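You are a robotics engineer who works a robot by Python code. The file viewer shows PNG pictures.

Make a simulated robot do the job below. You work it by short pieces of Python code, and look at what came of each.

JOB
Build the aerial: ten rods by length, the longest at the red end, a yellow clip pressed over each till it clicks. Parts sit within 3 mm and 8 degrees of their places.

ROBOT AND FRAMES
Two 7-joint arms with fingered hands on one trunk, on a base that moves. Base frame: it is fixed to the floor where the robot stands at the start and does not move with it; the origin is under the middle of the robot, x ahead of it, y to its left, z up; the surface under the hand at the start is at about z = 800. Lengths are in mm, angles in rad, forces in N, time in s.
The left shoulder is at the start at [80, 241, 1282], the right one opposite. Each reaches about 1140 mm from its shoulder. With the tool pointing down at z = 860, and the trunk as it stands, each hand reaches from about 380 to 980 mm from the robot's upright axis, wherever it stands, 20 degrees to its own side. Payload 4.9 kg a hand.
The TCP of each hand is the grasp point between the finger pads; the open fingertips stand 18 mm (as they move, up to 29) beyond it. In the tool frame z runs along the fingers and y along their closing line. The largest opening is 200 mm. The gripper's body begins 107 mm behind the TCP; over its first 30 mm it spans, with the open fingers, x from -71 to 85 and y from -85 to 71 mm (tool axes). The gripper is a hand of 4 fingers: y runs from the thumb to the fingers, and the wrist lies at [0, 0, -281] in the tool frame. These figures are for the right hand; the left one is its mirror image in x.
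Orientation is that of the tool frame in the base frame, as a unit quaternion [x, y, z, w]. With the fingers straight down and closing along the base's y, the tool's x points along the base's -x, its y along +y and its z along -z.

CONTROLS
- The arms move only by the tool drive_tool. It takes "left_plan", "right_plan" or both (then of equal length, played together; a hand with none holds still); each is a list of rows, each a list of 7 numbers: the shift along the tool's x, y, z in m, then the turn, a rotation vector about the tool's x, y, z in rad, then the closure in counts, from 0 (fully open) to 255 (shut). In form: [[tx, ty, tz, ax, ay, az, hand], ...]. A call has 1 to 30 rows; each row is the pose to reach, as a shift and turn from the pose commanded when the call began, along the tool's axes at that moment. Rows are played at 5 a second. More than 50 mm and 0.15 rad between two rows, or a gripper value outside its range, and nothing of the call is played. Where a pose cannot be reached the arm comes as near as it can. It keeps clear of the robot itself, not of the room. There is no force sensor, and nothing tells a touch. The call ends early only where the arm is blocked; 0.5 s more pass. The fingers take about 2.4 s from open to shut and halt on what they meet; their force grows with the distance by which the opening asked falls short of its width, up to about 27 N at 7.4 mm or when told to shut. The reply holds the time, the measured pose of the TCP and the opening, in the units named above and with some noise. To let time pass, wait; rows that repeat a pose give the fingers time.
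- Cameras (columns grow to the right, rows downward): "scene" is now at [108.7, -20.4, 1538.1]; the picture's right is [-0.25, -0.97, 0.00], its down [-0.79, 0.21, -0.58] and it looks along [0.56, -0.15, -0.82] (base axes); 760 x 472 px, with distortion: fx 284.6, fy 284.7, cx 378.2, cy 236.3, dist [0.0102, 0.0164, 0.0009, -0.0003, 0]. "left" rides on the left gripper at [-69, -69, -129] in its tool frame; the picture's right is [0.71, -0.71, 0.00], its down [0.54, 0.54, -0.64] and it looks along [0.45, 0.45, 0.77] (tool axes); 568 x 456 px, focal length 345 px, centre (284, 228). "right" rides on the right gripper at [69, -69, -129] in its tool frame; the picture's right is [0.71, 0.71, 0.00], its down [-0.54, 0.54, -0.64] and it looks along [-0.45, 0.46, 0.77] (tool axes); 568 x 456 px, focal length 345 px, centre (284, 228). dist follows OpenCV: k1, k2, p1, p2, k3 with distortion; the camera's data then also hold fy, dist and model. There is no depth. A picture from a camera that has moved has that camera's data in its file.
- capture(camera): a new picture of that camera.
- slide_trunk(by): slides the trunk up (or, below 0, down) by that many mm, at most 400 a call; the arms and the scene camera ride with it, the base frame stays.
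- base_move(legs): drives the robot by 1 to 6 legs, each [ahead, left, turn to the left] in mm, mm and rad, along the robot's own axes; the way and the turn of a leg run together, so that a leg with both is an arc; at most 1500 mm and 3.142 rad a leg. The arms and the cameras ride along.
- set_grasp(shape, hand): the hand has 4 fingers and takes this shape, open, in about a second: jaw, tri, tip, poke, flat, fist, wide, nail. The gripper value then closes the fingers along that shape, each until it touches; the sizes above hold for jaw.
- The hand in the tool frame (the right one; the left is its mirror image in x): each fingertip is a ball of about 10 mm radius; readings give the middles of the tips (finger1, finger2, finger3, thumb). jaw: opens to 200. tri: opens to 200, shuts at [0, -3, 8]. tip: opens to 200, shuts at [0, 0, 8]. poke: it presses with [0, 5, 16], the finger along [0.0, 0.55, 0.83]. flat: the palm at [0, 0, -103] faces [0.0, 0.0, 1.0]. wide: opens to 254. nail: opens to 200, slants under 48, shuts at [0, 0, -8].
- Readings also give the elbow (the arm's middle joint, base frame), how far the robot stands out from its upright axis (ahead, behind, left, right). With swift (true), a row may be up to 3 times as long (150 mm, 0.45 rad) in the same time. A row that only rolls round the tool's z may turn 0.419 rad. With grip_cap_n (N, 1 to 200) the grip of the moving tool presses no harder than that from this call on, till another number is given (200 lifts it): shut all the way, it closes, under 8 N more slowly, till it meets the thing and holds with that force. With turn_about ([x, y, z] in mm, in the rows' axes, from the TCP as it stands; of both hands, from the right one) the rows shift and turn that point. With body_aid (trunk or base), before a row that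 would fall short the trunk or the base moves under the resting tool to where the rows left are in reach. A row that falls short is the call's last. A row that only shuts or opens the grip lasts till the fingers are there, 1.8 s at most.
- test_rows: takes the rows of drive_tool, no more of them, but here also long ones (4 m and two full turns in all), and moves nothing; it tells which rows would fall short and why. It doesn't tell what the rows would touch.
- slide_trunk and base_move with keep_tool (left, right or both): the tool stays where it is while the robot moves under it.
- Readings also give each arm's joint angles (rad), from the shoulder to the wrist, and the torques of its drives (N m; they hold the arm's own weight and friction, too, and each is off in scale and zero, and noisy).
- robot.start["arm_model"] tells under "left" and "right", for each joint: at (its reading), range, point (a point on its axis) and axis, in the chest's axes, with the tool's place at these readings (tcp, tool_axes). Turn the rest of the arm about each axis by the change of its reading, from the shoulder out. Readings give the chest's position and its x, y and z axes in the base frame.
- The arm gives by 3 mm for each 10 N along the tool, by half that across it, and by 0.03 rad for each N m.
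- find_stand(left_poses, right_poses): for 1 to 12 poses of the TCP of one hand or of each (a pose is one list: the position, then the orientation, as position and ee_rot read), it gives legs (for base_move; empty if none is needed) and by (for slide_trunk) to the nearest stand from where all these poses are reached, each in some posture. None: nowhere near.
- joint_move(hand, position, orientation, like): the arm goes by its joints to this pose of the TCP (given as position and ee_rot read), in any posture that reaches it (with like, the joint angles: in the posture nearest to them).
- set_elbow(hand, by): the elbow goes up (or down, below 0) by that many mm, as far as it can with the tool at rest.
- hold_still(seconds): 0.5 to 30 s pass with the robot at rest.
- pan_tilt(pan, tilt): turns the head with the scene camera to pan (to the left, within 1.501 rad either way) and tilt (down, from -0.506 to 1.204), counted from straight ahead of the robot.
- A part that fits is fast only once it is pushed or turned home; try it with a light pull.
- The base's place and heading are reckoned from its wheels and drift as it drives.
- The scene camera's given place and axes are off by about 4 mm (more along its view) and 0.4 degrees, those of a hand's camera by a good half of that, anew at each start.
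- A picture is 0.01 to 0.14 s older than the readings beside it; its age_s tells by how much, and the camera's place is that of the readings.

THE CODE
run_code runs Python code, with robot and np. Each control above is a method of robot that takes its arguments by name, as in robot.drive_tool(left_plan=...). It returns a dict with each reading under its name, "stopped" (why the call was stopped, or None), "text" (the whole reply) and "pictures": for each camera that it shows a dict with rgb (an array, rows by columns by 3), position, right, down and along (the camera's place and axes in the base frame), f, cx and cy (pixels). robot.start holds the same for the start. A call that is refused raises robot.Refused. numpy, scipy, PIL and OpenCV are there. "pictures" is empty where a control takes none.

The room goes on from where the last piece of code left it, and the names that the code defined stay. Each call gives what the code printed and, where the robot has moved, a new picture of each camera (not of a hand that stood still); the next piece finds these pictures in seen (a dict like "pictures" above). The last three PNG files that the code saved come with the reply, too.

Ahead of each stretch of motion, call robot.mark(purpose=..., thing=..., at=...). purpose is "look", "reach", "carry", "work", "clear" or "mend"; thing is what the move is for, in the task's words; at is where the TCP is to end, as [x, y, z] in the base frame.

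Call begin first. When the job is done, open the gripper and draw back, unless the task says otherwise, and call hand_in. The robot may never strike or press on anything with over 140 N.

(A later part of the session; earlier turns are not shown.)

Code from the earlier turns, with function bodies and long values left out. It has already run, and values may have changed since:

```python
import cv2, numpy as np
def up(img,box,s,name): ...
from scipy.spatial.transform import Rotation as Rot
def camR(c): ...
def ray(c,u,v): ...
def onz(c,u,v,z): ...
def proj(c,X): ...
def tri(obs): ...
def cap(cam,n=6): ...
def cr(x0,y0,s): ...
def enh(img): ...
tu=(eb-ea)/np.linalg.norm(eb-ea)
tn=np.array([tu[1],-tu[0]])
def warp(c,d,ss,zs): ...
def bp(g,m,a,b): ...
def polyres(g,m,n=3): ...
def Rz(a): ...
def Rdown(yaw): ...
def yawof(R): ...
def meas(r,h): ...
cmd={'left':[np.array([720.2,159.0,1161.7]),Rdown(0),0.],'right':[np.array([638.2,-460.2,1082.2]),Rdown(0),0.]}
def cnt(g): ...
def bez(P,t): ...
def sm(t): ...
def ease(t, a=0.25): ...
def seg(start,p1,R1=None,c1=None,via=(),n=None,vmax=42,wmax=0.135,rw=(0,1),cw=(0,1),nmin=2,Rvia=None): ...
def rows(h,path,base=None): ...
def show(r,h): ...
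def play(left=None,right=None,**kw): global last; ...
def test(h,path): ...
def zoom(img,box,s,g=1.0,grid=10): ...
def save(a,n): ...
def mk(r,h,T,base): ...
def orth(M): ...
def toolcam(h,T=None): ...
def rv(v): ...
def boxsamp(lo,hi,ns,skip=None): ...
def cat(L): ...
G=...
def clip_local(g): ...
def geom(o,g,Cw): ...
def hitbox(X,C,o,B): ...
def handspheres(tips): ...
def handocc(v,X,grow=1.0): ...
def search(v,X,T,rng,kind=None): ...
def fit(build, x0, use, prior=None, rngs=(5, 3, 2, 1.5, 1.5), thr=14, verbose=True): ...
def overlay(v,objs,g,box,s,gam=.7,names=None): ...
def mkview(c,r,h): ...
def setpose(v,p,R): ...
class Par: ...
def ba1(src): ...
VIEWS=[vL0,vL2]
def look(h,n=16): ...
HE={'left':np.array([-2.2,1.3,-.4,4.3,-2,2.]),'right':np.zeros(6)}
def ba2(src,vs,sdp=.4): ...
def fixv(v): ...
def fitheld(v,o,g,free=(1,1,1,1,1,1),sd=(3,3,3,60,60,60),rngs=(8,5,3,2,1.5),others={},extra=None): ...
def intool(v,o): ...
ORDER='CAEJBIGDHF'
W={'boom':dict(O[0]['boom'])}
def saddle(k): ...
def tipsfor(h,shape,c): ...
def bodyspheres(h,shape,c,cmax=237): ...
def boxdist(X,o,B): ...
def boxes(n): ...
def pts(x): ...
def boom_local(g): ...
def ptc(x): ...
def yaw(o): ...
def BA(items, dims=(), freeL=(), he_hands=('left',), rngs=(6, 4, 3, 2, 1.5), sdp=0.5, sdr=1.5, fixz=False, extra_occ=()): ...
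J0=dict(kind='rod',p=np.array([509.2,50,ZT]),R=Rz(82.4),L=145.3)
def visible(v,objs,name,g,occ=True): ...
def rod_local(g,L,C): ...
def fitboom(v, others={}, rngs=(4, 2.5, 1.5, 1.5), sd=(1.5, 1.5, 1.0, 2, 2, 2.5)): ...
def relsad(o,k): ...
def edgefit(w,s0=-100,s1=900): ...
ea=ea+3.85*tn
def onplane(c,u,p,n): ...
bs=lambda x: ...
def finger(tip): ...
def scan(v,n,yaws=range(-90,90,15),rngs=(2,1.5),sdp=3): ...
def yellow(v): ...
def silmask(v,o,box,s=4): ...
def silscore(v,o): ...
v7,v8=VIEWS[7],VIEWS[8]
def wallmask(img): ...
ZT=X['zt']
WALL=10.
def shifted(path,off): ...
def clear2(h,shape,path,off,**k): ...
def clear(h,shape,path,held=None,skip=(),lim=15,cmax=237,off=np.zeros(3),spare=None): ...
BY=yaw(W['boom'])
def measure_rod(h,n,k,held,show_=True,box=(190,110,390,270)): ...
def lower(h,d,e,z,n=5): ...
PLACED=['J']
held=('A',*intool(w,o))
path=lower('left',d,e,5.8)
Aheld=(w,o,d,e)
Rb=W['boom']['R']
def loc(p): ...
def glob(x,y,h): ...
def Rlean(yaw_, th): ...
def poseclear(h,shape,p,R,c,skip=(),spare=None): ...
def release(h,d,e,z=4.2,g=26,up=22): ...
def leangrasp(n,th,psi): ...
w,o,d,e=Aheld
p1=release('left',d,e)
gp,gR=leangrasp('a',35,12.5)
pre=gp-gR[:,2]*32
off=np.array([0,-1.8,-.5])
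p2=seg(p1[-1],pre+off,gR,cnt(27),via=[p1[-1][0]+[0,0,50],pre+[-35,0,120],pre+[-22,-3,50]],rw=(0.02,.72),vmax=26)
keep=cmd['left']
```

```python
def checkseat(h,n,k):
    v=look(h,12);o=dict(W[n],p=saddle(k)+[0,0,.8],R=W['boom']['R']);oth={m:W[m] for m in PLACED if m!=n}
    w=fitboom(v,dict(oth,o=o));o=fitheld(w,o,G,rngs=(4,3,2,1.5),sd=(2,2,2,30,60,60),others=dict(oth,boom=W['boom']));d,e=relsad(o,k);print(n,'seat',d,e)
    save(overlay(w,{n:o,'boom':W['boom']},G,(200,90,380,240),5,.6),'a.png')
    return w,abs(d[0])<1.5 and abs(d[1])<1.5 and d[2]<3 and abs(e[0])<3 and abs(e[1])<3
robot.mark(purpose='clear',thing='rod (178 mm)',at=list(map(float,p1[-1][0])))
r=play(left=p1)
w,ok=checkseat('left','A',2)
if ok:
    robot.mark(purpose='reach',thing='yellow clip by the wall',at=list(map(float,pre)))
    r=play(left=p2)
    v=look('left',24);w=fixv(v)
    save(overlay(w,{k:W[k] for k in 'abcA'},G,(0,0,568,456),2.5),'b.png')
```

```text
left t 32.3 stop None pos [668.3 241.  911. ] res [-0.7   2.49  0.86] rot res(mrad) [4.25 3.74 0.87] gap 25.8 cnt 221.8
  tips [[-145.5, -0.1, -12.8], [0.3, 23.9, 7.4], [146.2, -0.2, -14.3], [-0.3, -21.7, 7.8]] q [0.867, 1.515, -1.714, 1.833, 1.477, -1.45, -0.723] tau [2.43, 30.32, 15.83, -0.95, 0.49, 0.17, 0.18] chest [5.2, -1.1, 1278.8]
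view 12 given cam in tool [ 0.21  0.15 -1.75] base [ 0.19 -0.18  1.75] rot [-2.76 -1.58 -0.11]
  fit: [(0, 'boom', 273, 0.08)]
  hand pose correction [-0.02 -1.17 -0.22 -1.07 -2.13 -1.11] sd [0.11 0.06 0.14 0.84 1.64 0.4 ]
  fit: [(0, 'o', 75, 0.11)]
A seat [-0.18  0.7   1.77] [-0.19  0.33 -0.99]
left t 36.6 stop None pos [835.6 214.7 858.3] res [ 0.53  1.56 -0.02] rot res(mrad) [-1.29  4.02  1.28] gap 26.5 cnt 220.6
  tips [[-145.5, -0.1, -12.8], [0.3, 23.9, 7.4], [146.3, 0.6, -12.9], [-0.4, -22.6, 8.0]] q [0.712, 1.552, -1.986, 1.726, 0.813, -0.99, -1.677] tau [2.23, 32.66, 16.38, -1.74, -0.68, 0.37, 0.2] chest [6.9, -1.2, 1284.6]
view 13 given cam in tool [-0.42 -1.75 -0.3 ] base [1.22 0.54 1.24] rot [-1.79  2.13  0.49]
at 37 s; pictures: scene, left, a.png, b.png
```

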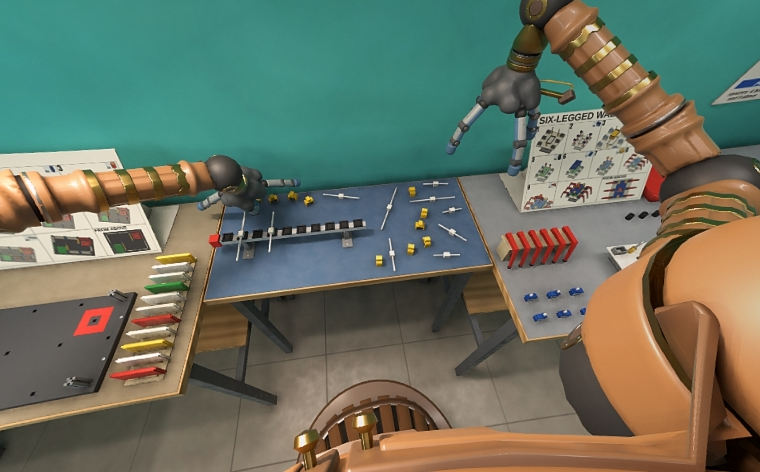

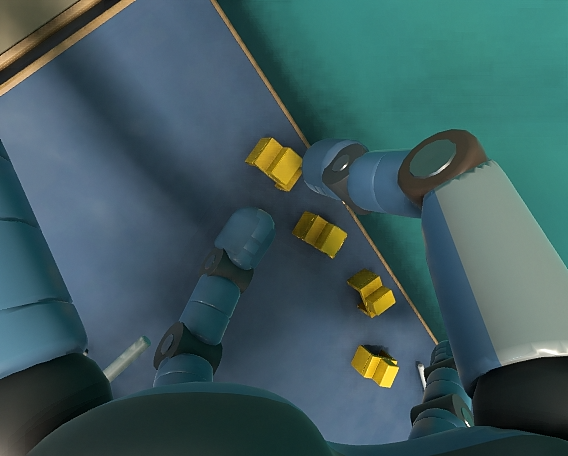

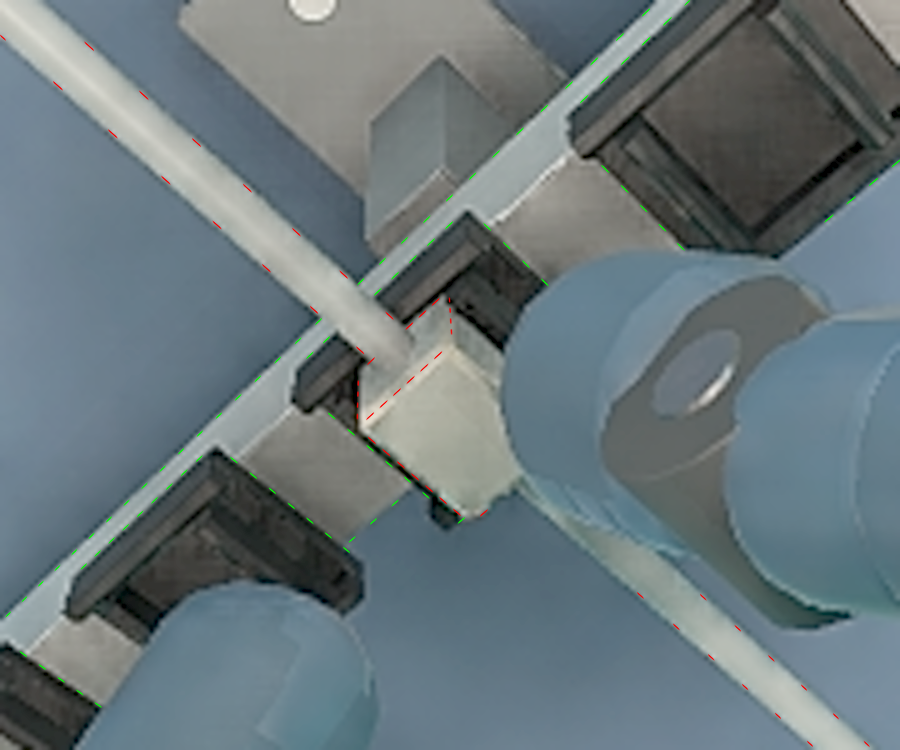

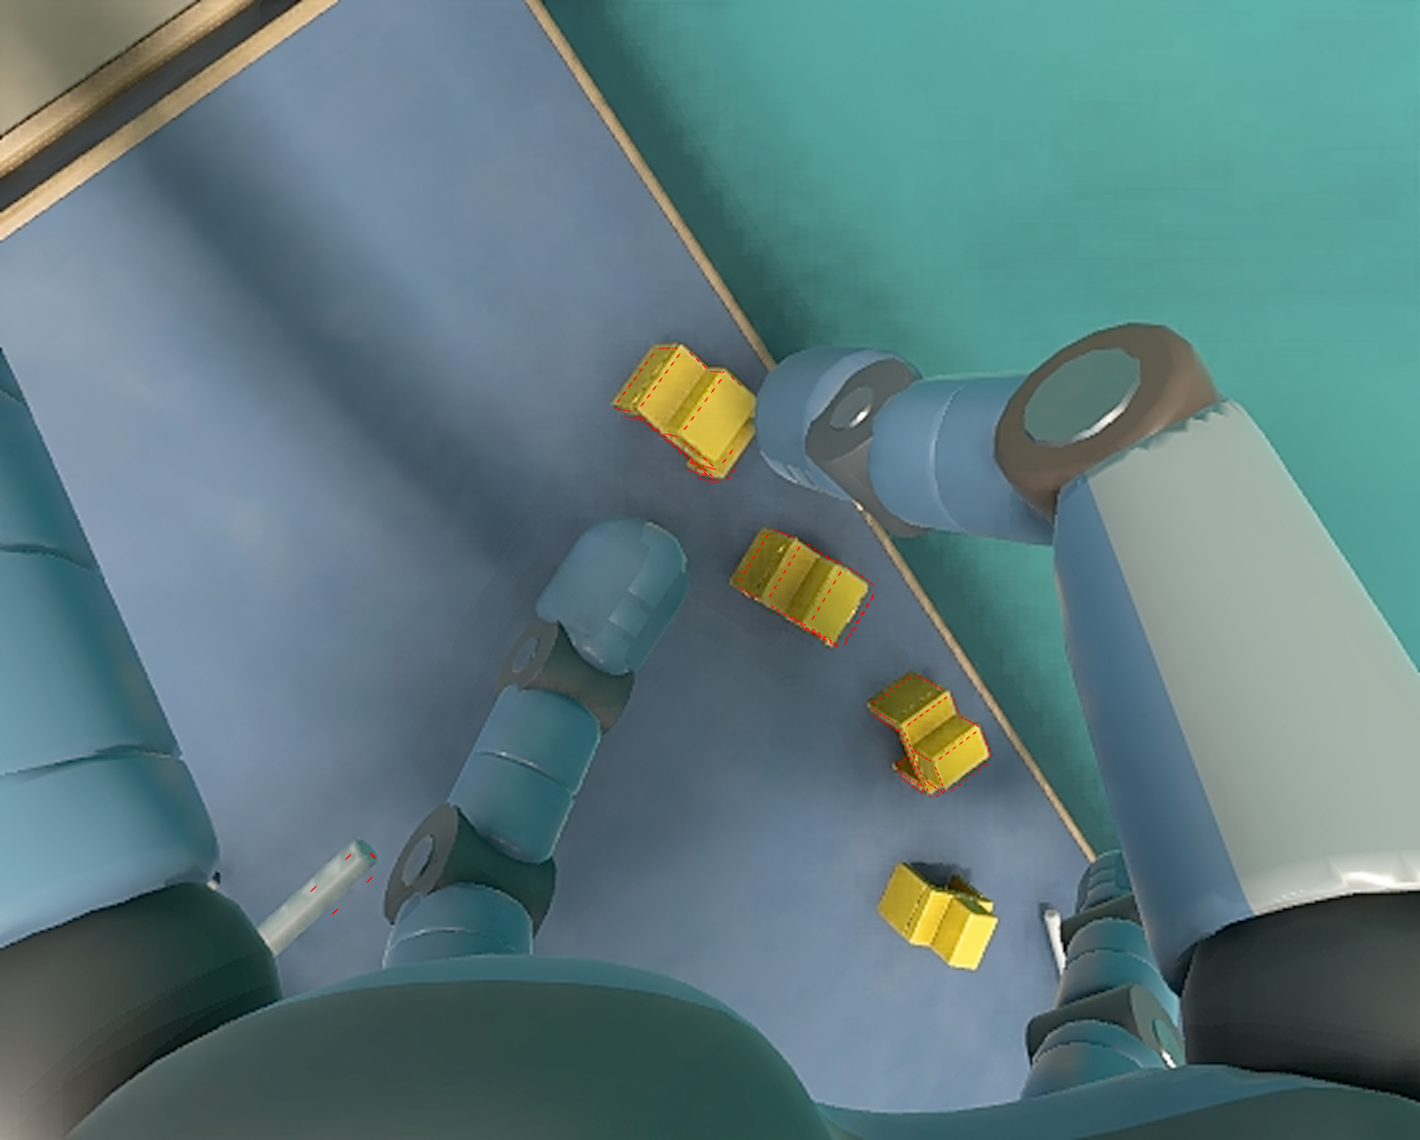

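```python
v13=VIEWS[13];b=W['boom'];A0=dict(kind='rod',p=np.array([803.97,188.59,ZT]),R=Rz(-99.76),L=177.1);b0=dict(W['b'],p=np.array([846.4,164.5,ZT]),R=Rz(7.5))
(V,O,g),X=BA([(VIEWS[0],dict(boom=b,J=J0,A=A0)),(VIEWS[1],dict(boom=b,J=J0,c=W['c'],d=W['d'])),(VIEWS[2],dict(J=J0)),
  (v7,dict(boom=b,c=W['c'],d=W['d'],B=W['B'])),(v8,dict(A=A0,a=W['a'],c=W['c'])),(VIEWS[12],dict(boom=b,b=W['b'],c=W['c'],d=W['d'])),(v13,dict(a=W['a'],b=W['b'],c=W['c'],d=W['d']))],dims=['pitch'],freeL='JA',rngs=(3,2,1.5))
w13=V[-1]
zs=np.arange(900,805,-1.)
for d_ in (6,10,14,18,22):
    out=[]
    for c,(s0,s1) in ((V[3],(430,560)),(V[4],(780,860)),(w13,(770,830))):
        g_,m=warp(c,d_,np.arange(s0,s1,1.),zs);dg=np.diff(g_,axis=0);mm=m[1:]*m[:-1];pr=(dg*mm).sum(1)/(mm.sum(1)+1e-6);pr=cv2.GaussianBlur(pr[:,None],(0,0),1.5)[:,0];out.append((int(zs[pr.argmin()]),round(float(pr.min()),4)))
    print(d_,out)
```

```text
fit: [(0, 'boom', 329, 0.15), (0, 'J', 93, 0.19), (0, 'A', 40, 0.15), (1, 'boom', 264, 0.09), (1, 'J', 83, 0.1), (1, 'c', 24, 0.17), (1, 'd', 56, 0.17), (2, 'J', 95, 0.24), (3, 'boom', 294, 0.09), (3, 'c', 123, 0.16), (3, 'd', 112, 0.14), (3, 'B', 105, 0.19), (4, 'A', 79, 0.09), (4, 'a', 57, 0.18), (4, 'c', 99, 0.1), (5, 'boom', 274, 0.1), (5, 'b', 111, 0.1), (5, 'c', 122, 0.11), (5, 'd', 111, 0.21), (6, 'a', 104, 0.21), (6, 'b', 87, 0.21), (6, 'c', 111, 0.13), (6, 'd', 111, 0.16)]
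   pitch [42.07] +- [0.03]
   zt [800.93] +- [1.03]
   heleft [-1.5   1.1   0.05 -1.62  0.54 -5.03] +- [0.36 0.36 1.01 0.84 0.8  1.76]
   boom775 [675.42 283.19  -6.94 865.79] +- [0.36 0.27 0.1  1.02]
   J475 [509.06  50.97  82.79 144.71] +- [0.35 0.41 0.12 0.27]
   A291 [804.19 189.01 -99.71 177.42] +- [0.3  0.31 0.13 0.29]
   c519 [843.71  95.88 -19.21] +- [0.33 0.35 0.24]
   d455 [806.61  43.51  20.79] +- [0.36 0.32 0.34]
   B391 [ 806.34  -68.12 -112.52] +- [0.51 0.42 0.25]
   a647 [858.4  217.66   6.36] +- [0.34 0.37 0.35]
   b583 [848.07 162.13  11.68] +- [0.32 0.36 0.44]
   v0 [ 0.31  0.19 -0.08  0.09 -1.34  0.29] +- [0.42 0.42 0.35 1.04 0.99 0.76]
   v1 [ 0.03  0.07  0.51 -0.5   0.39  0.32] +- [0.32 0.35 0.3  0.88 0.99 0.79]
   v2 [-0.07  0.28 -0.38 -0.04  0.53  0.51] +- [0.34 0.35 0.32 1.28 1.39 1.19]
   v3 [ 0.    0.21 -0.27 -0.72 -2.07 -0.51] +- [0.32 0.31 0.26 0.88 0.88 0.7 ]
   v4 [-0.18 -0.21  0.13 -0.63  0.43 -0.12] +- [0.35 0.4  0.3  1.16 1.32 1.09]
   v5 [ 0.03 -0.51 -0.39 -0.42 -0.3  -0.79] +- [0.31 0.31 0.26 0.88 0.86 0.71]
   v6 [-0.12 -0.05  0.49 -0.85  0.41  0.68] +- [0.45 0.38 0.35 1.17 1.35 0.98]
6 [(807, -0.0277), (811, -0.0242), (819, -0.0313)]
10 [(815, -0.0242), (817, -0.0221), (811, -0.0307)]
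14 [(812, -0.024), (814, -0.0212), (807, -0.0329)]
18 [(807, -0.0256), (809, -0.0203), (811, -0.011)]
22 [(807, -0.0163), (807, -0.0142), (807, -0.0081)]
at 37 s; pictures: none, as the robot has not moved
```

```python
G['pitch']=g['pitch'];HE['left']=X['heleft'].copy();ZT=X['zt'];W['boom']=dict(O[3]['boom']);Rb=W['boom']['R'];BY=yaw(W['boom']);WALL=8.5
for n in 'abcd':W[n]=dict(O[6][n])
W['B']=dict(O[3]['B'])
for n in W:
    if n not in PLACED and n!='boom':W[n]['p'][2]=ZT
for n in PLACED:W[n].update(p=saddle(ORDER.index(n)+1)+[0,0,.8],R=Rb)
tcp=v13['tcp'][0]+X['v6'][:3];off=cmd['left'][0]-tcp;print(off)
gp,gR=leangrasp('a',36,13.)
path=seg(cmd['left'],gp+off-[0,0,.3],gR,n=5,rw=(0,.6))
if clear('left','tip',path,off=off)>0:
    path+=[[path[-1][0],gR,255]]
    robot.mark(purpose='reach',thing='yellow clip by the wall',at=list(map(float,gp)))
    r=play(left=path,grip_cap_n=4)
    v=look('left');w=fixv(v);o=fitheld(w,W['a'],G,rngs=(6,4,2,1.5),sd=(3,3,3,150,150,150));print(o['p']-W['a']['p'],Rot.from_matrix(W['a']['R'].T@o['R']).as_euler('ZYX',degrees=True))
    save(overlay(w,dict(a=o,b=W['b']),G,(200,110,400,300),5),'a.png')
```

```text
[-0.41 -1.51 -0.48]
left rows 5 clearance {'A': (7.9, 4, (-19, 48, -122)), 'a': (0.7, 4, (0, 23, 7)), 'wall': (2.4, 4, (146, 0, -11)), 'table': (0.8, 4, (0, 23, 7)), 'c': (12.5, 4, (138, 0, -19))}
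left t 39.0 stop None pos [853.2 218.  832.9] res [0.06 2.36 1.32] rot res(mrad) [2.5  1.97 0.73] gap 13.7 cnt 255
  tips [[-138.3, 0.6, -6.8], [0.1, 14.1, 8.0], [138.0, 0.2, -6.7], [0.5, -16.2, 8.3]] q [0.686, 1.504, -2.005, 1.653, 0.759, -0.96, -1.672] tau [2.42, 33.5, 15.1, -1.32, -0.62, 0.28, 0.23] chest [6.9, -1.3, 1284.6]
view 14 given cam in tool [-0.38 -0.57 -0.65] base [0.04 0.38 0.86] rot [-3.11  0.56 -2.42]
  fit: [(0, 'o', 59, 0.23)]
[2.4  1.48 1.77] [0.03 1.48 0.38]
at 39 s; pictures: scene, left, a.png
```

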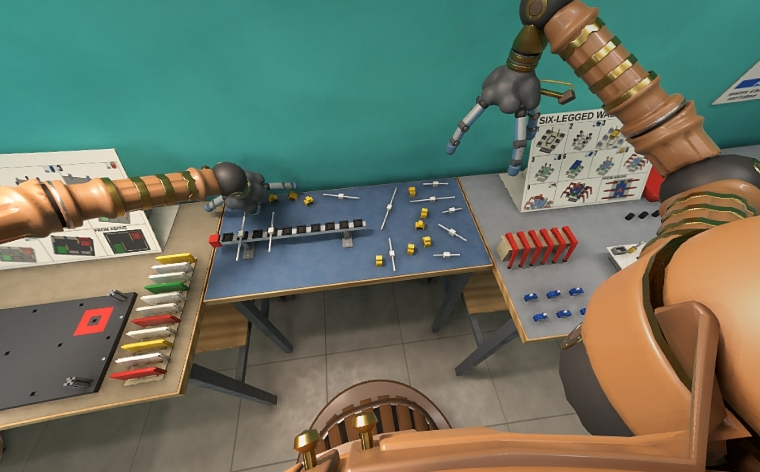

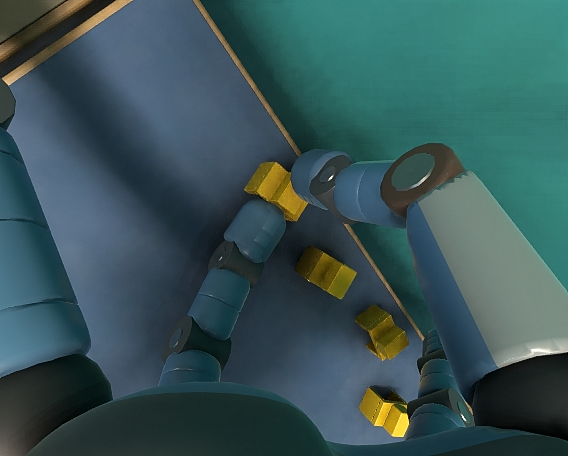

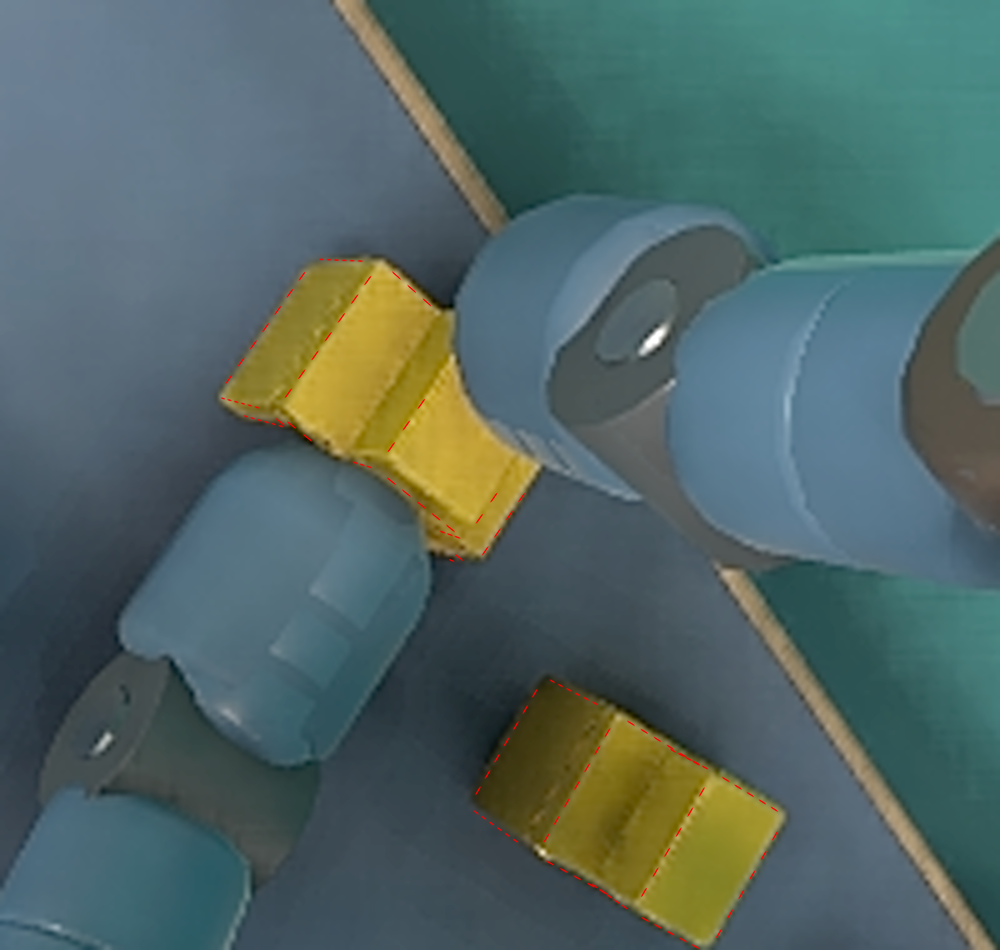

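```python
p,R=v['tcp']
for t in (v['tips'][1],v['tips'][3]):
    X_=p+R@t;print(o['R'].T@(X_-o['p']),boxdist(X_[None],o,geom(o,G,p)[1])-10)
print(robot.test_rows(left_plan=[[0,0,0,0,0,0,255]])['text'])
print(cmd['left'][0]+cmd['left'][1]@v['tips'][1],cmd['left'][0]+cmd['left'][1]@v['tips'][3])
v=look('left');w=fixv(v);o=fitheld(w,o,G,rngs=(3,2,1.5),sd=(3,3,3,150,150,150));print(o['p']-W['a']['p'],Rot.from_matrix(W['a']['R'].T@o['R']).as_euler('ZYX',degrees=True))
im=overlay(w,dict(a=o),G,(220,130,350,260),9)
for t in (v['tips'][1],v['tips'][3]):
    X_=p+R@t;u=(proj(w,X_)[0]-[220,130]+.5)*9-.5;cv2.circle(im,tuple(int(x) for x in u),int(10/np.linalg.norm(X_-w['position'])*344.7*9),(0,255,0),1)
save(im,'a.png')
```

```text
[-14.81  -0.21  15.07] [-4.25]
[ 9.45 -0.67 33.23] [-3.71]
every row is in reach
left fingertips at the last pose, as now bent (base frame): [[834.0, 354.0, 838.0], [845.0, 216.0, 817.0], [863.0, 79.0, 837.0], [870.0, 219.0, 835.0]]
[846.49 214.83 816.82] [871.08 217.04 834.39]
view 15 given cam in tool [-0.38 -0.57 -0.65] base [0.04 0.38 0.86] rot [-3.11  0.56 -2.42]
  fit: [(0, 'o', 61, 0.2)]
[2.23 1.52 1.94] [-0.26  2.35  0.34]
at 39 s; pictures: scene, a.png
```

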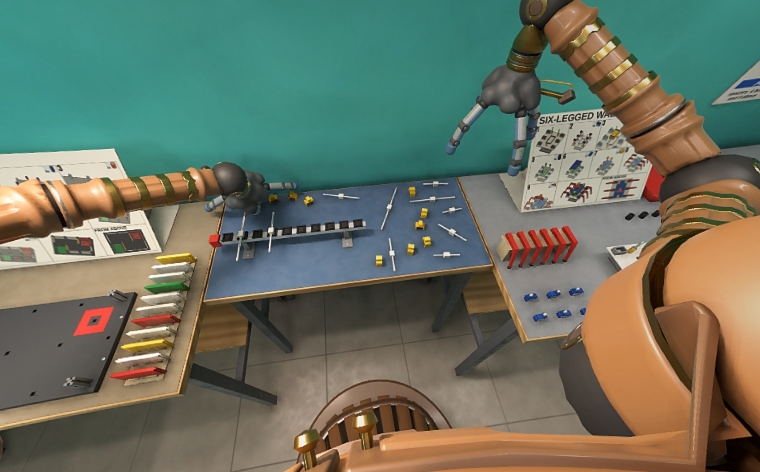

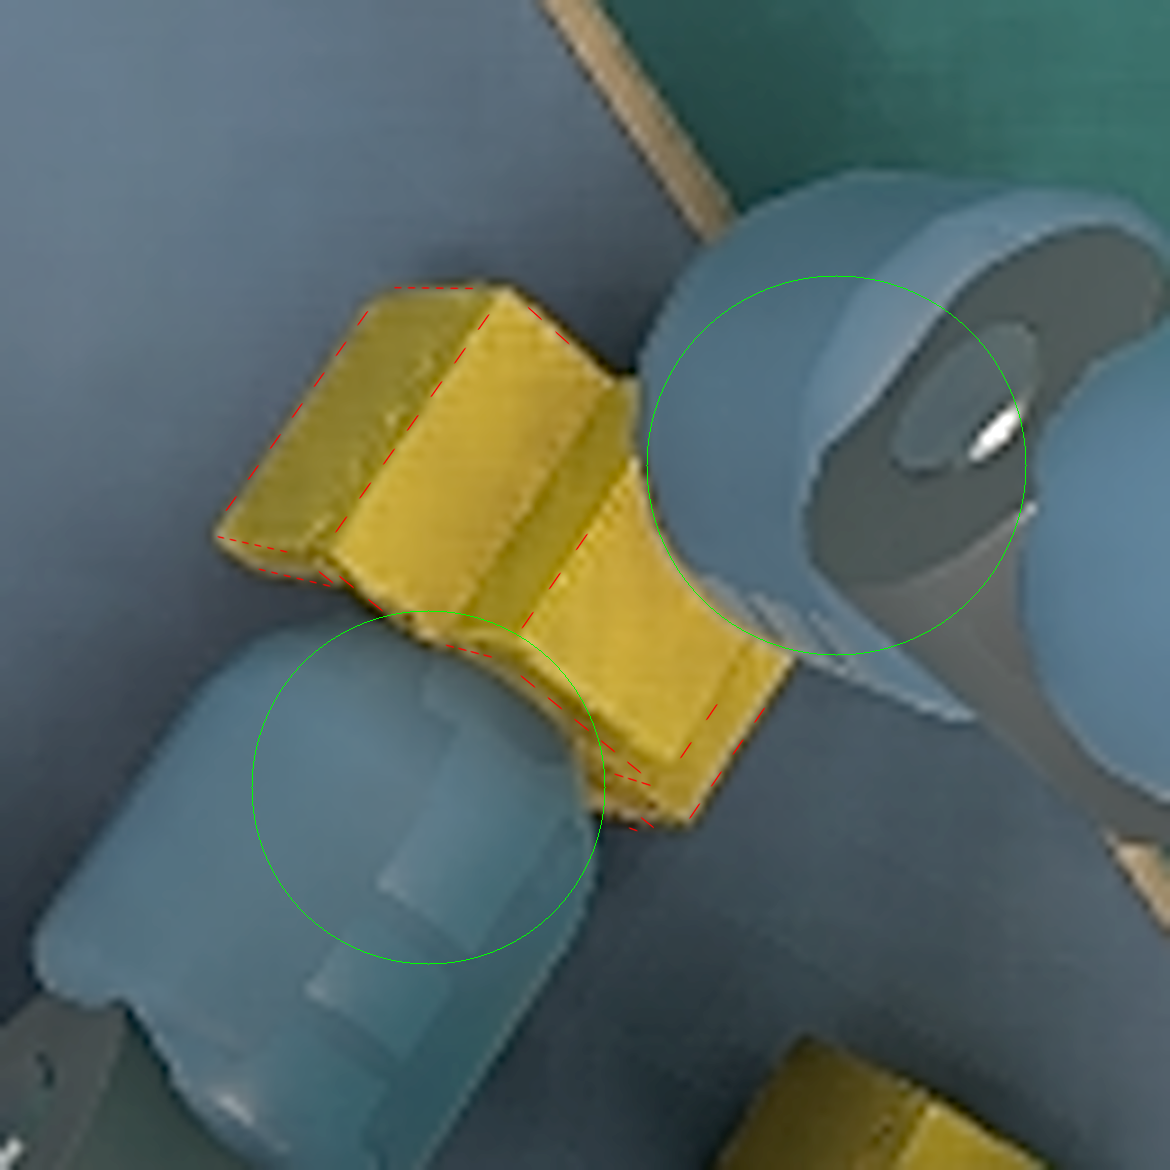

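```python
def shiftclip(h,v,o,goal,gyaw,n=8):
    p,R=v['tcp'];p0,R0_,c=cmd[h];dR=Rz(gyaw-yaw(o))
    p1=goal+dR@(p-o['p'])
    return seg(cmd[h],p0+(p1-p),dR@R0_,n=n),p0-p
W['a']=o;held=('a',*intool(v,o))
path,off=shiftclip('left',v,o,glob(147,-63,.8),BY)
if clear('left','tip',path,held,off=off,spare=(120,4))>0:
    robot.mark(purpose='carry',thing='yellow clip (drawn off the wall)',at=list(map(float,path[-1][0])))
    r=play(left=path)
    v=look('left');w=fixv(v);p,R=v['tcp'];o=dict(W['a'],p=p+R@held[1],R=R@held[2])
    o=fitheld(w,o,G,rngs=(6,4,2,1.5),sd=(3,3,3,150,150,150));print(loc(o['p']),o['p'][2]-ZT,Rot.from_matrix(Rb.T@o['R']).as_euler('ZYX',degrees=True))
    save(overlay(w,dict(a=o,b=W['b']),G,(200,110,400,300),4),'a.png')
```

```text
left rows 8 clearance {'wall': (1.7, 0, (120, 0, 4)), 'table': (0.5, 7, (11, 4, 31)), 'A': (7.0, 7, (-19, 48, -122)), 'c': (-8.7, 3, (120, 0, 4)), 'd': (7.2, 4, (146, 0, -11)), 'boom': (12.4, 7, (0, 57, -108))}
at 39 s; pictures: none, as the robot has not moved
```

```python
def shiftclip(h,v,o,goal,gyaw,n=9,lift=24):
    p,R=v['tcp'];p0,R0_,c=cmd[h];dR=Rz(gyaw-yaw(o))
    p1=p0+(goal+dR@(p-o['p'])-p);up_=np.array([0,0,lift])
    return seg(cmd[h],p1,dR@R0_,via=[p0+up_+.1*(p1-p0),p1+up_-.1*(p1-p0)],n=n,rw=(.1,.9)),p0-p
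path,off=shiftclip('left',v,o,glob(147,-63,.8),BY)
if clear('left','tip',path,held,off=off,spare=(120,4))>0:
    robot.mark(purpose='carry',thing='yellow clip (drawn off the wall)',at=list(map(float,path[-1][0])))
    r=play(left=path)
    v=look('left');w=fixv(v);p,R=v['tcp'];o=dict(W['a'],p=p+R@held[1],R=R@held[2])
    o=fitheld(w,o,G,rngs=(6,4,2,1.5),sd=(3,3,3,150,150,150));print(loc(o['p']),o['p'][2]-ZT,Rot.from_matrix(Rb.T@o['R']).as_euler('ZYX',degrees=True))
    save(overlay(w,dict(a=o,b=W['b']),G,(200,110,400,300),4),'a.png')
```

```text
left rows 9 clearance {'wall': (0.4, 0, (120, 0, 4)), 'table': (0.5, 8, (11, 4, 31)), 'A': (7.0, 8, (-19, 48, -122)), 'c': (2.7, 0, (118, 0, 0)), 'boom': (12.4, 8, (0, 57, -108)), 'd': (13.2, 8, (146, 0, -11))}
left t 41.3 stop None pos [805.4 202.4 831.1] res [-0.76  1.34  0.66] rot res(mrad) [-2.45  4.69 -2.63] gap 0.0 cnt 255.0
  tips [[-128.6, -0.2, 0.2], [0.4, 8.2, 8.4], [127.9, 0.3, -0.1], [0.1, -8.2, 8.3]] q [0.775, 1.531, -2.047, 1.796, 0.721, -0.845, -1.796] tau [2.08, 31.79, 16.54, -0.51, -0.56, 0.55, 0.13] chest [6.7, -1.1, 1284.6]
view 16 given cam in tool [-1.78 -1.25  0.65] base [1.6 1.6 0.2] rot [ 1.79 -1.02  1.4 ]
numpy/_core/fromnumeric.py:3860: RuntimeWarning: Mean of empty slice.
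  return _methods._mean(a, axis=axis, dtype=dtype,
numpy/_core/_methods.py:144: RuntimeWarning: invalid value encountered in scalar divide
  ret = ret.dtype.type(ret / rcount)
  fit: [(0, 'o', 0, nan)]
[146.23 -64.31 -64.74] 0.12072318661705594 [-0.21  2.5   0.02]
at 41 s; pictures: scene, left, a.png
```

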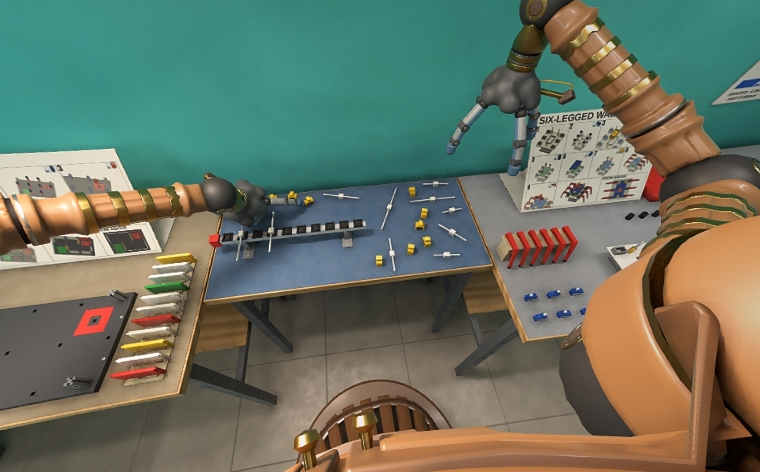

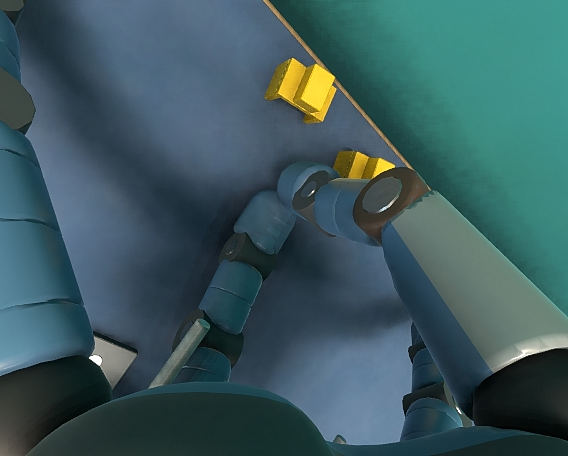

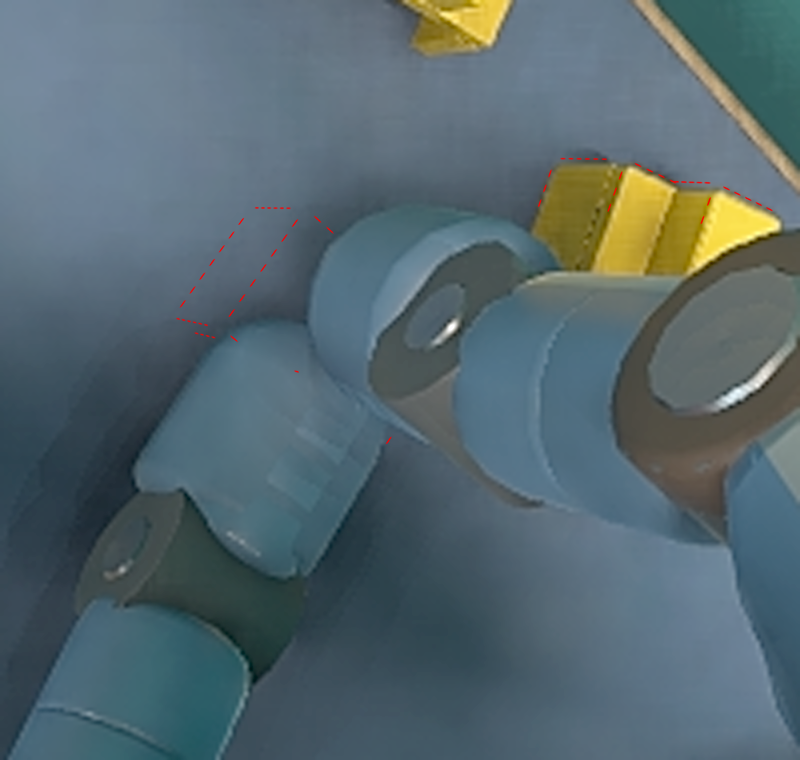

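```python
def fittable(w,n,x0=None,rngs=(8,5,3,2,1.5),others=None):
    o=W[n];x0=[*o['p'][:2],yaw(o)] if x0 is None else x0
    bld=lambda x:([w],[dict(others or {},**{n:dict(o,p=np.array([x[0],x[1],ZT]),R=Rz(x[2]))})],G)
    x=fit(bld,x0,[(0,n)],lambda x:(x-np.array(x0))/[8,8,20],rngs=rngs);q=bld(x)[1][0][n];print(n,x,'local',loc(q['p'])[:2],round(yaw(q)-BY,1));return q
X_=onz(w,314,86,ZT+27);print(X_)
W['a']=fittable(w,'a',[X_[0],X_[1],0])
print('edge at x_local',loc(np.r_[ea+tu*700,0])[0])
save(overlay(w,dict(a=W['a'],b=W['b']),G,(240,30,420,200),6),'a.png')
```

```text
[861.   219.85 827.93]
  fit: [(0, 'a', 117, 0.13)]
a [861.74 217.86   6.2 ] local [192.85 -42.34] 13.1
edge at x_local 215.3971034620034
at 41 s; pictures: a.png
```

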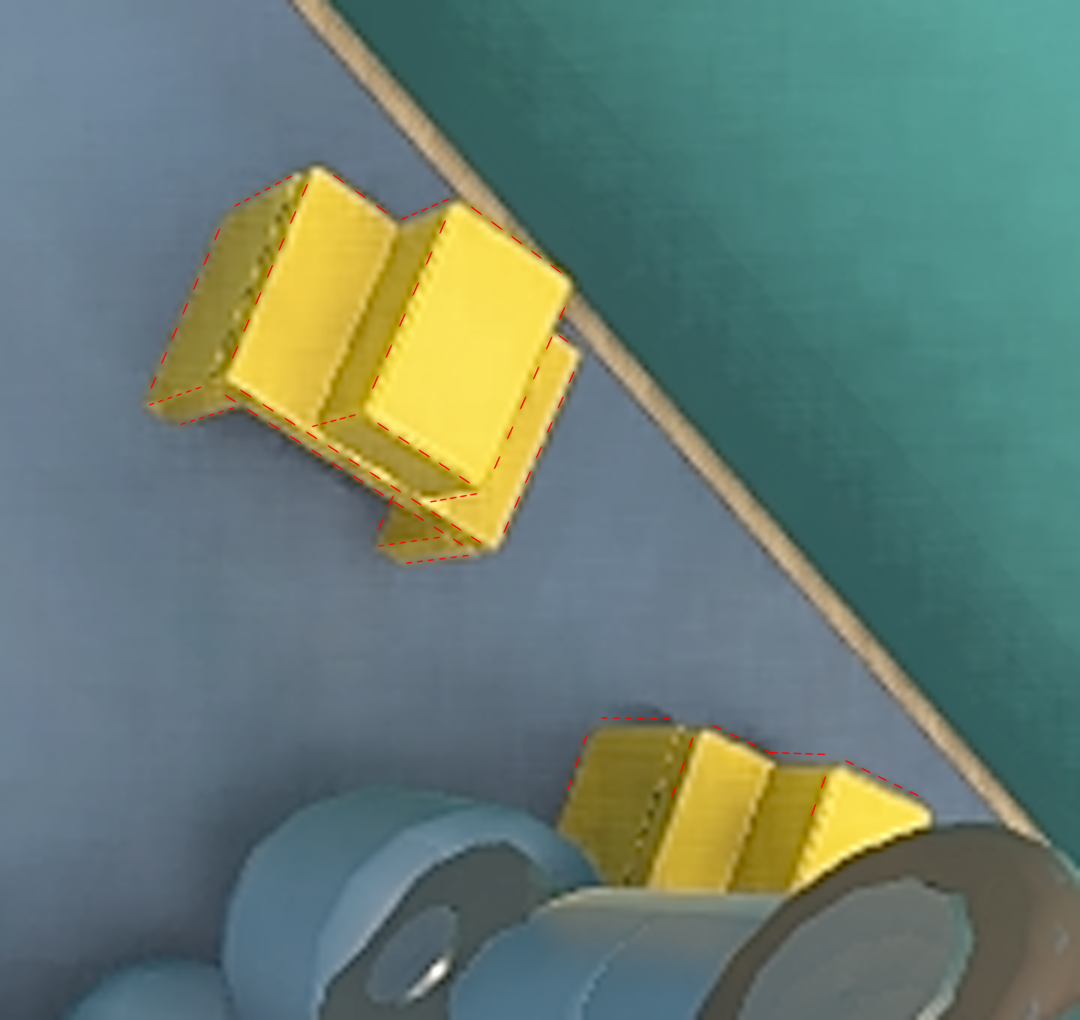

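```python
def leangrasp(n,th,psi,r=22.5):
    R=Rlean(BY+psi+90,th);dn=Rz(BY+psi)[:,0];N=W[n]['p']-dn*19.5+[0,0,10.6];c=N-R[:,1]*r;return c-R[:,2]*8.1,R
off=cmd['left'][0]-v['tcp'][0];print(off)
gp,gR=leangrasp('a',36,13.);off=np.array([0,-1.9,-1.2]);p0=cmd['left'][0]
path=seg(cmd['left'],gp+off,gR,cnt(25.5),via=[p0+[8,3,14],gp+off-gR[:,2]*22],n=9,rw=(0,.75),cw=(0,.4))
if clear('left','tip',path,off=off)>-.5:
    robot.mark(purpose='mend',thing='yellow clip by the wall',at=list(map(float,gp)))
    r=play(left=path)
    v=look('left');w=fixv(v);o=fittable(w,'a',rngs=(5,3,2,1.5));p,R=v['tcp']
    for t in (v['tips'][1],v['tips'][3]):
        X_=p+R@t;print(o['R'].T@(X_-o['p']),boxdist(X_[None],o,geom(o,G,p)[1])-10)
    save(overlay(w,dict(a=o,b=W['b']),G,(200,110,400,300),4),'a.png')
```

```text
[ 0.76 -1.34 -0.66]
left rows 9 clearance {'table': (0.5, 8, (0, 22, 8)), 'boom': (13.0, 0, (0, 57, -108)), 'A': (7.1, 8, (-19, 48, -122)), 'd': (11.8, 1, (146, 0, -11)), 'a': (1.3, 8, (0, 22, 8)), 'wall': (0.3, 8, (146, 0, -11)), 'c': (12.6, 8, (138, 0, -19))}
left t 43.5 stop None pos [855.4 217.2 830.2] res [-0.32  1.88  0.09] rot res(mrad) [ 4.45 -0.62  4.24] gap 25.3 cnt 222.5
  tips [[-146.0, -0.2, -12.9], [-0.4, 22.1, 8.6], [146.1, -0.5, -14.3], [-0.2, -21.8, 7.5]] q [0.682, 1.491, -1.997, 1.639, 0.752, -0.969, -1.681] tau [2.31, 33.28, 16.31, -1.53, -0.89, 0.32, 0.21] chest [7.0, -1.3, 1284.6]
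view 17 given cam in tool [-1.03 -2.64  0.07] base [2.05 1.26 1.5 ] rot [-0.   -0.47 -1.37]
  fit: [(0, 'a', 105, 0.16)]
a [861.41 217.97   6.48] local [192.52 -42.27] 13.4
[-18.86   0.44   9.31] [0.97]
[15.97  0.01 36.04] [1.55]
at 44 s; pictures: scene, left, a.png
```

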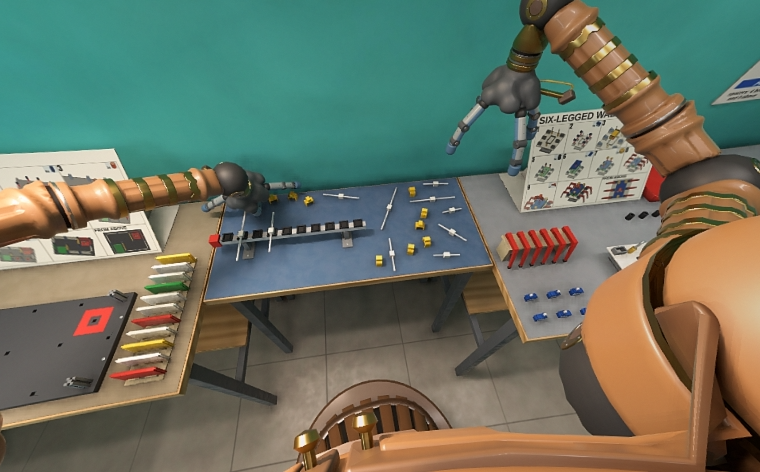

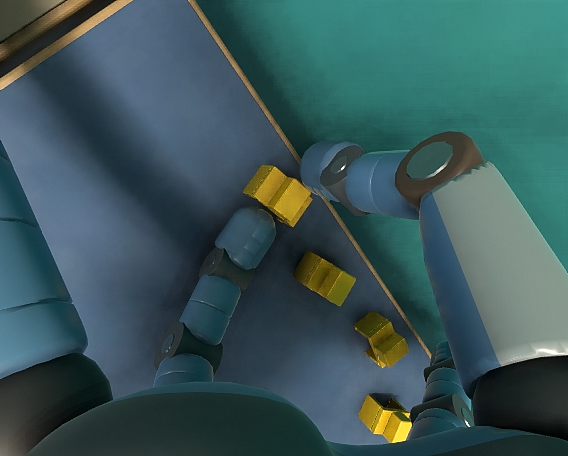

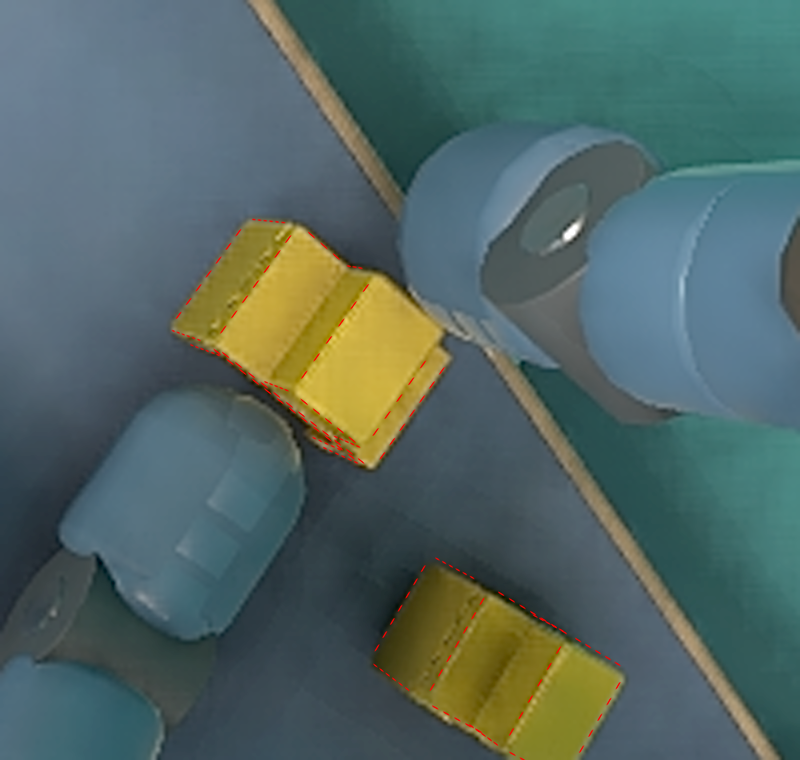

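```python
W['a']=o;p0,R0_,c=cmd['left']
r=play(left=[[p0-[0,0,.7],R0_,cnt(17)]]*2,grip_cap_n=4)
def tipsrel(v,o):
    p,R=v['tcp']
    for t in (v['tips'][1],v['tips'][3]):
        X_=p+R@t;print('  tip on part',o['R'].T@(X_-o['p']),boxdist(X_[None],o,geom(o,G,p)[1])-10)
v=look('left');w=fixv(v)
o=fitheld(w,W['a'],G,rngs=(6,4,2,1.5),sd=(3,3,.7,150,150,150));print(o['p']-W['a']['p'],Rot.from_matrix(W['a']['R'].T@o['R']).as_euler('ZYX',degrees=True));tipsrel(v,o)
save(overlay(w,dict(a=o,b=W['b']),G,(200,110,400,300),4),'a.png')
```

```text
left t 44.8 stop None pos [855.3 217.3 830.4] res [-0.42  1.98  0.99] rot res(mrad) [ 4.45 -0.62  4.24] gap 21.9 cnt 233.3
  tips [[-129.8, 0.2, -0.9], [0.3, 18.3, 6.9], [134.3, 0.5, -3.7], [-0.2, -18.9, 7.1]] q [0.682, 1.491, -1.997, 1.639, 0.752, -0.969, -1.681] tau [2.15, 33.57, 15.65, -1.94, -0.67, 0.34, 0.17] chest [6.9, -1.3, 1284.6]
view 18 given cam in tool [-0.95 -2.55  0.  ] base [1.95 1.16 1.5 ] rot [-0.04 -0.96 -1.38]
  fit: [(0, 'o', 79, 0.27)]
[0.48 0.1  0.12] [-0.5  -2.44  0.15]
  tip on part [-16.8   -0.33  13.73] [-2.24]
  tip on part [14.29  0.3  34.16] [-0.97]
at 45 s; pictures: scene, left, a.png
```

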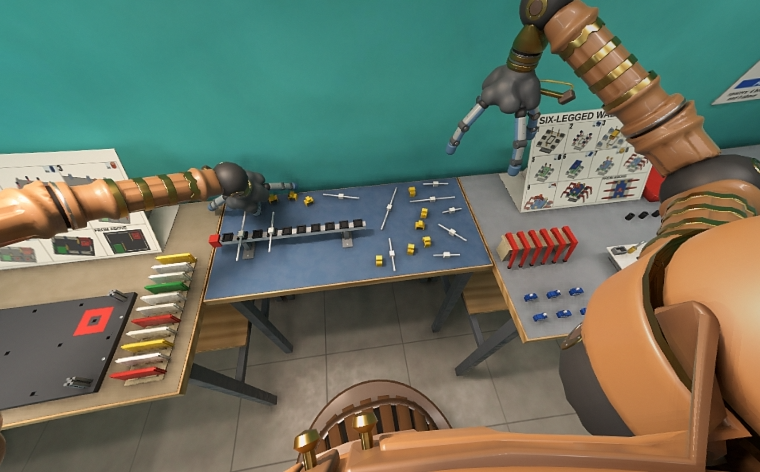

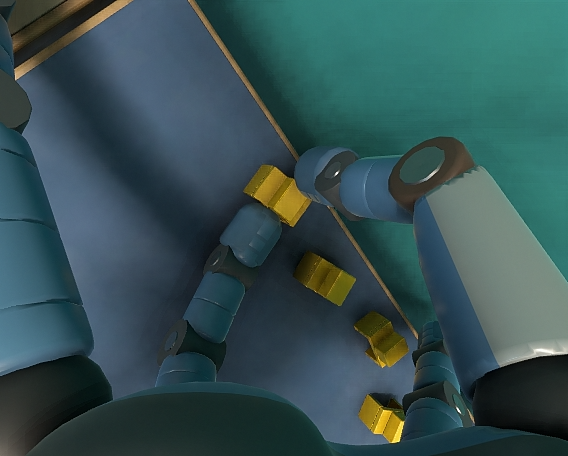

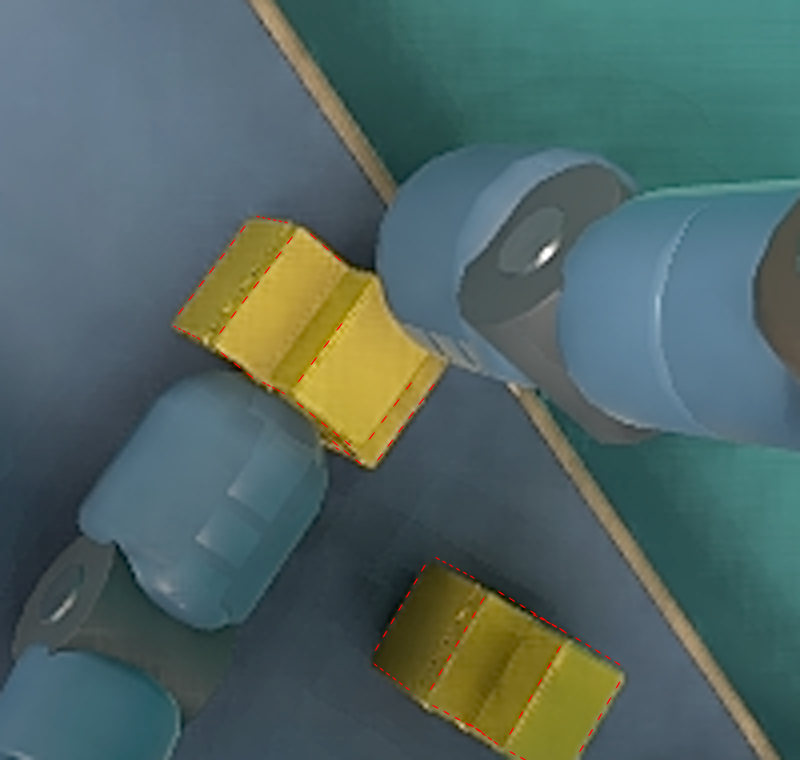

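```python
W['a']=o;held=('a',*intool(v,o));off=cmd['left'][0]-v['tcp'][0]
def measure_held(h,held,sd=(3,3,3,150,150,150),box=(200,110,400,300),extra_objs=()):
    n=held[0];v=look(h);w=fixv(v);p,R=v['tcp'];o=dict(W[n],p=p+R@held[1],R=R@held[2])
    o=fitheld(w,o,G,rngs=(6,4,2,1.5),sd=sd);print(n,'local',loc(o['p'])[:2],'h',round(o['p'][2]-ZT,1),Rot.from_matrix(Rb.T@o['R']).as_euler('ZYX',degrees=True));tipsrel(v,o)
    save(overlay(w,{n:o,**{k:W[k] for k in extra_objs}},G,box,4),'a.png');return v,o
p0=cmd['left'][0];path=seg(cmd['left'],p0+Rb@[-9,-6,15],via=[p0+Rb@[-4,-1,8]],n=4)
if clear('left','tip',path,held,off=off,spare=(124,2))>-1:
    robot.mark(purpose='carry',thing='yellow clip (drawn off the wall)',at=list(map(float,glob(147,-63,30))))
    r=play(left=path);v,o=measure_held('left',held)
```

```text
left rows 4 clearance {'wall': (-1.1, 0, (124, 0, 2)), 'table': (1.2, 0, (-11, 16, 22)), 'A': (7.6, 0, (-19, 48, -122)), 'c': (2.8, 0, (120, 0, -6))}
at 45 s; pictures: none, as the robot has not moved
```

```python
robot.mark(purpose='carry',thing='yellow clip (drawn off the wall)',at=list(map(float,glob(147,-63,30))))
r=play(left=path);v,o=measure_held('left',held)
```

```text
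left t 46.1 stop None pos [845.5 210.7 845. ] res [-0.56  0.24  0.59] rot res(mrad) [ 4.45 -0.62  4.24] gap 21.9 cnt 233.3
  tips [[-126.5, -0.2, 1.3], [0.3, 18.3, 6.9], [126.9, 0.3, 1.4], [-0.2, -18.9, 7.1]] q [0.691, 1.522, -1.993, 1.689, 0.764, -0.993, -1.656] tau [2.3, 33.45, 15.74, -1.48, -0.65, 0.32, 0.27] chest [6.4, -0.8, 1282.1]
view 19 given cam in tool [-2.99 -1.29 -0.28] base [0.55 3.06 1.  ] rot [-0.2   0.88 -0.01]
  fit: [(0, 'o', 61, 0.1)]
a local [183.99 -49.53] h 15.1 [13.13 -2.69  0.19]
  tip on part [-16.77  -0.59  13.45] [-2.24]
  tip on part [14.4  -0.06 33.75] [-1.22]
at 46 s; pictures: scene, left, a.png
```

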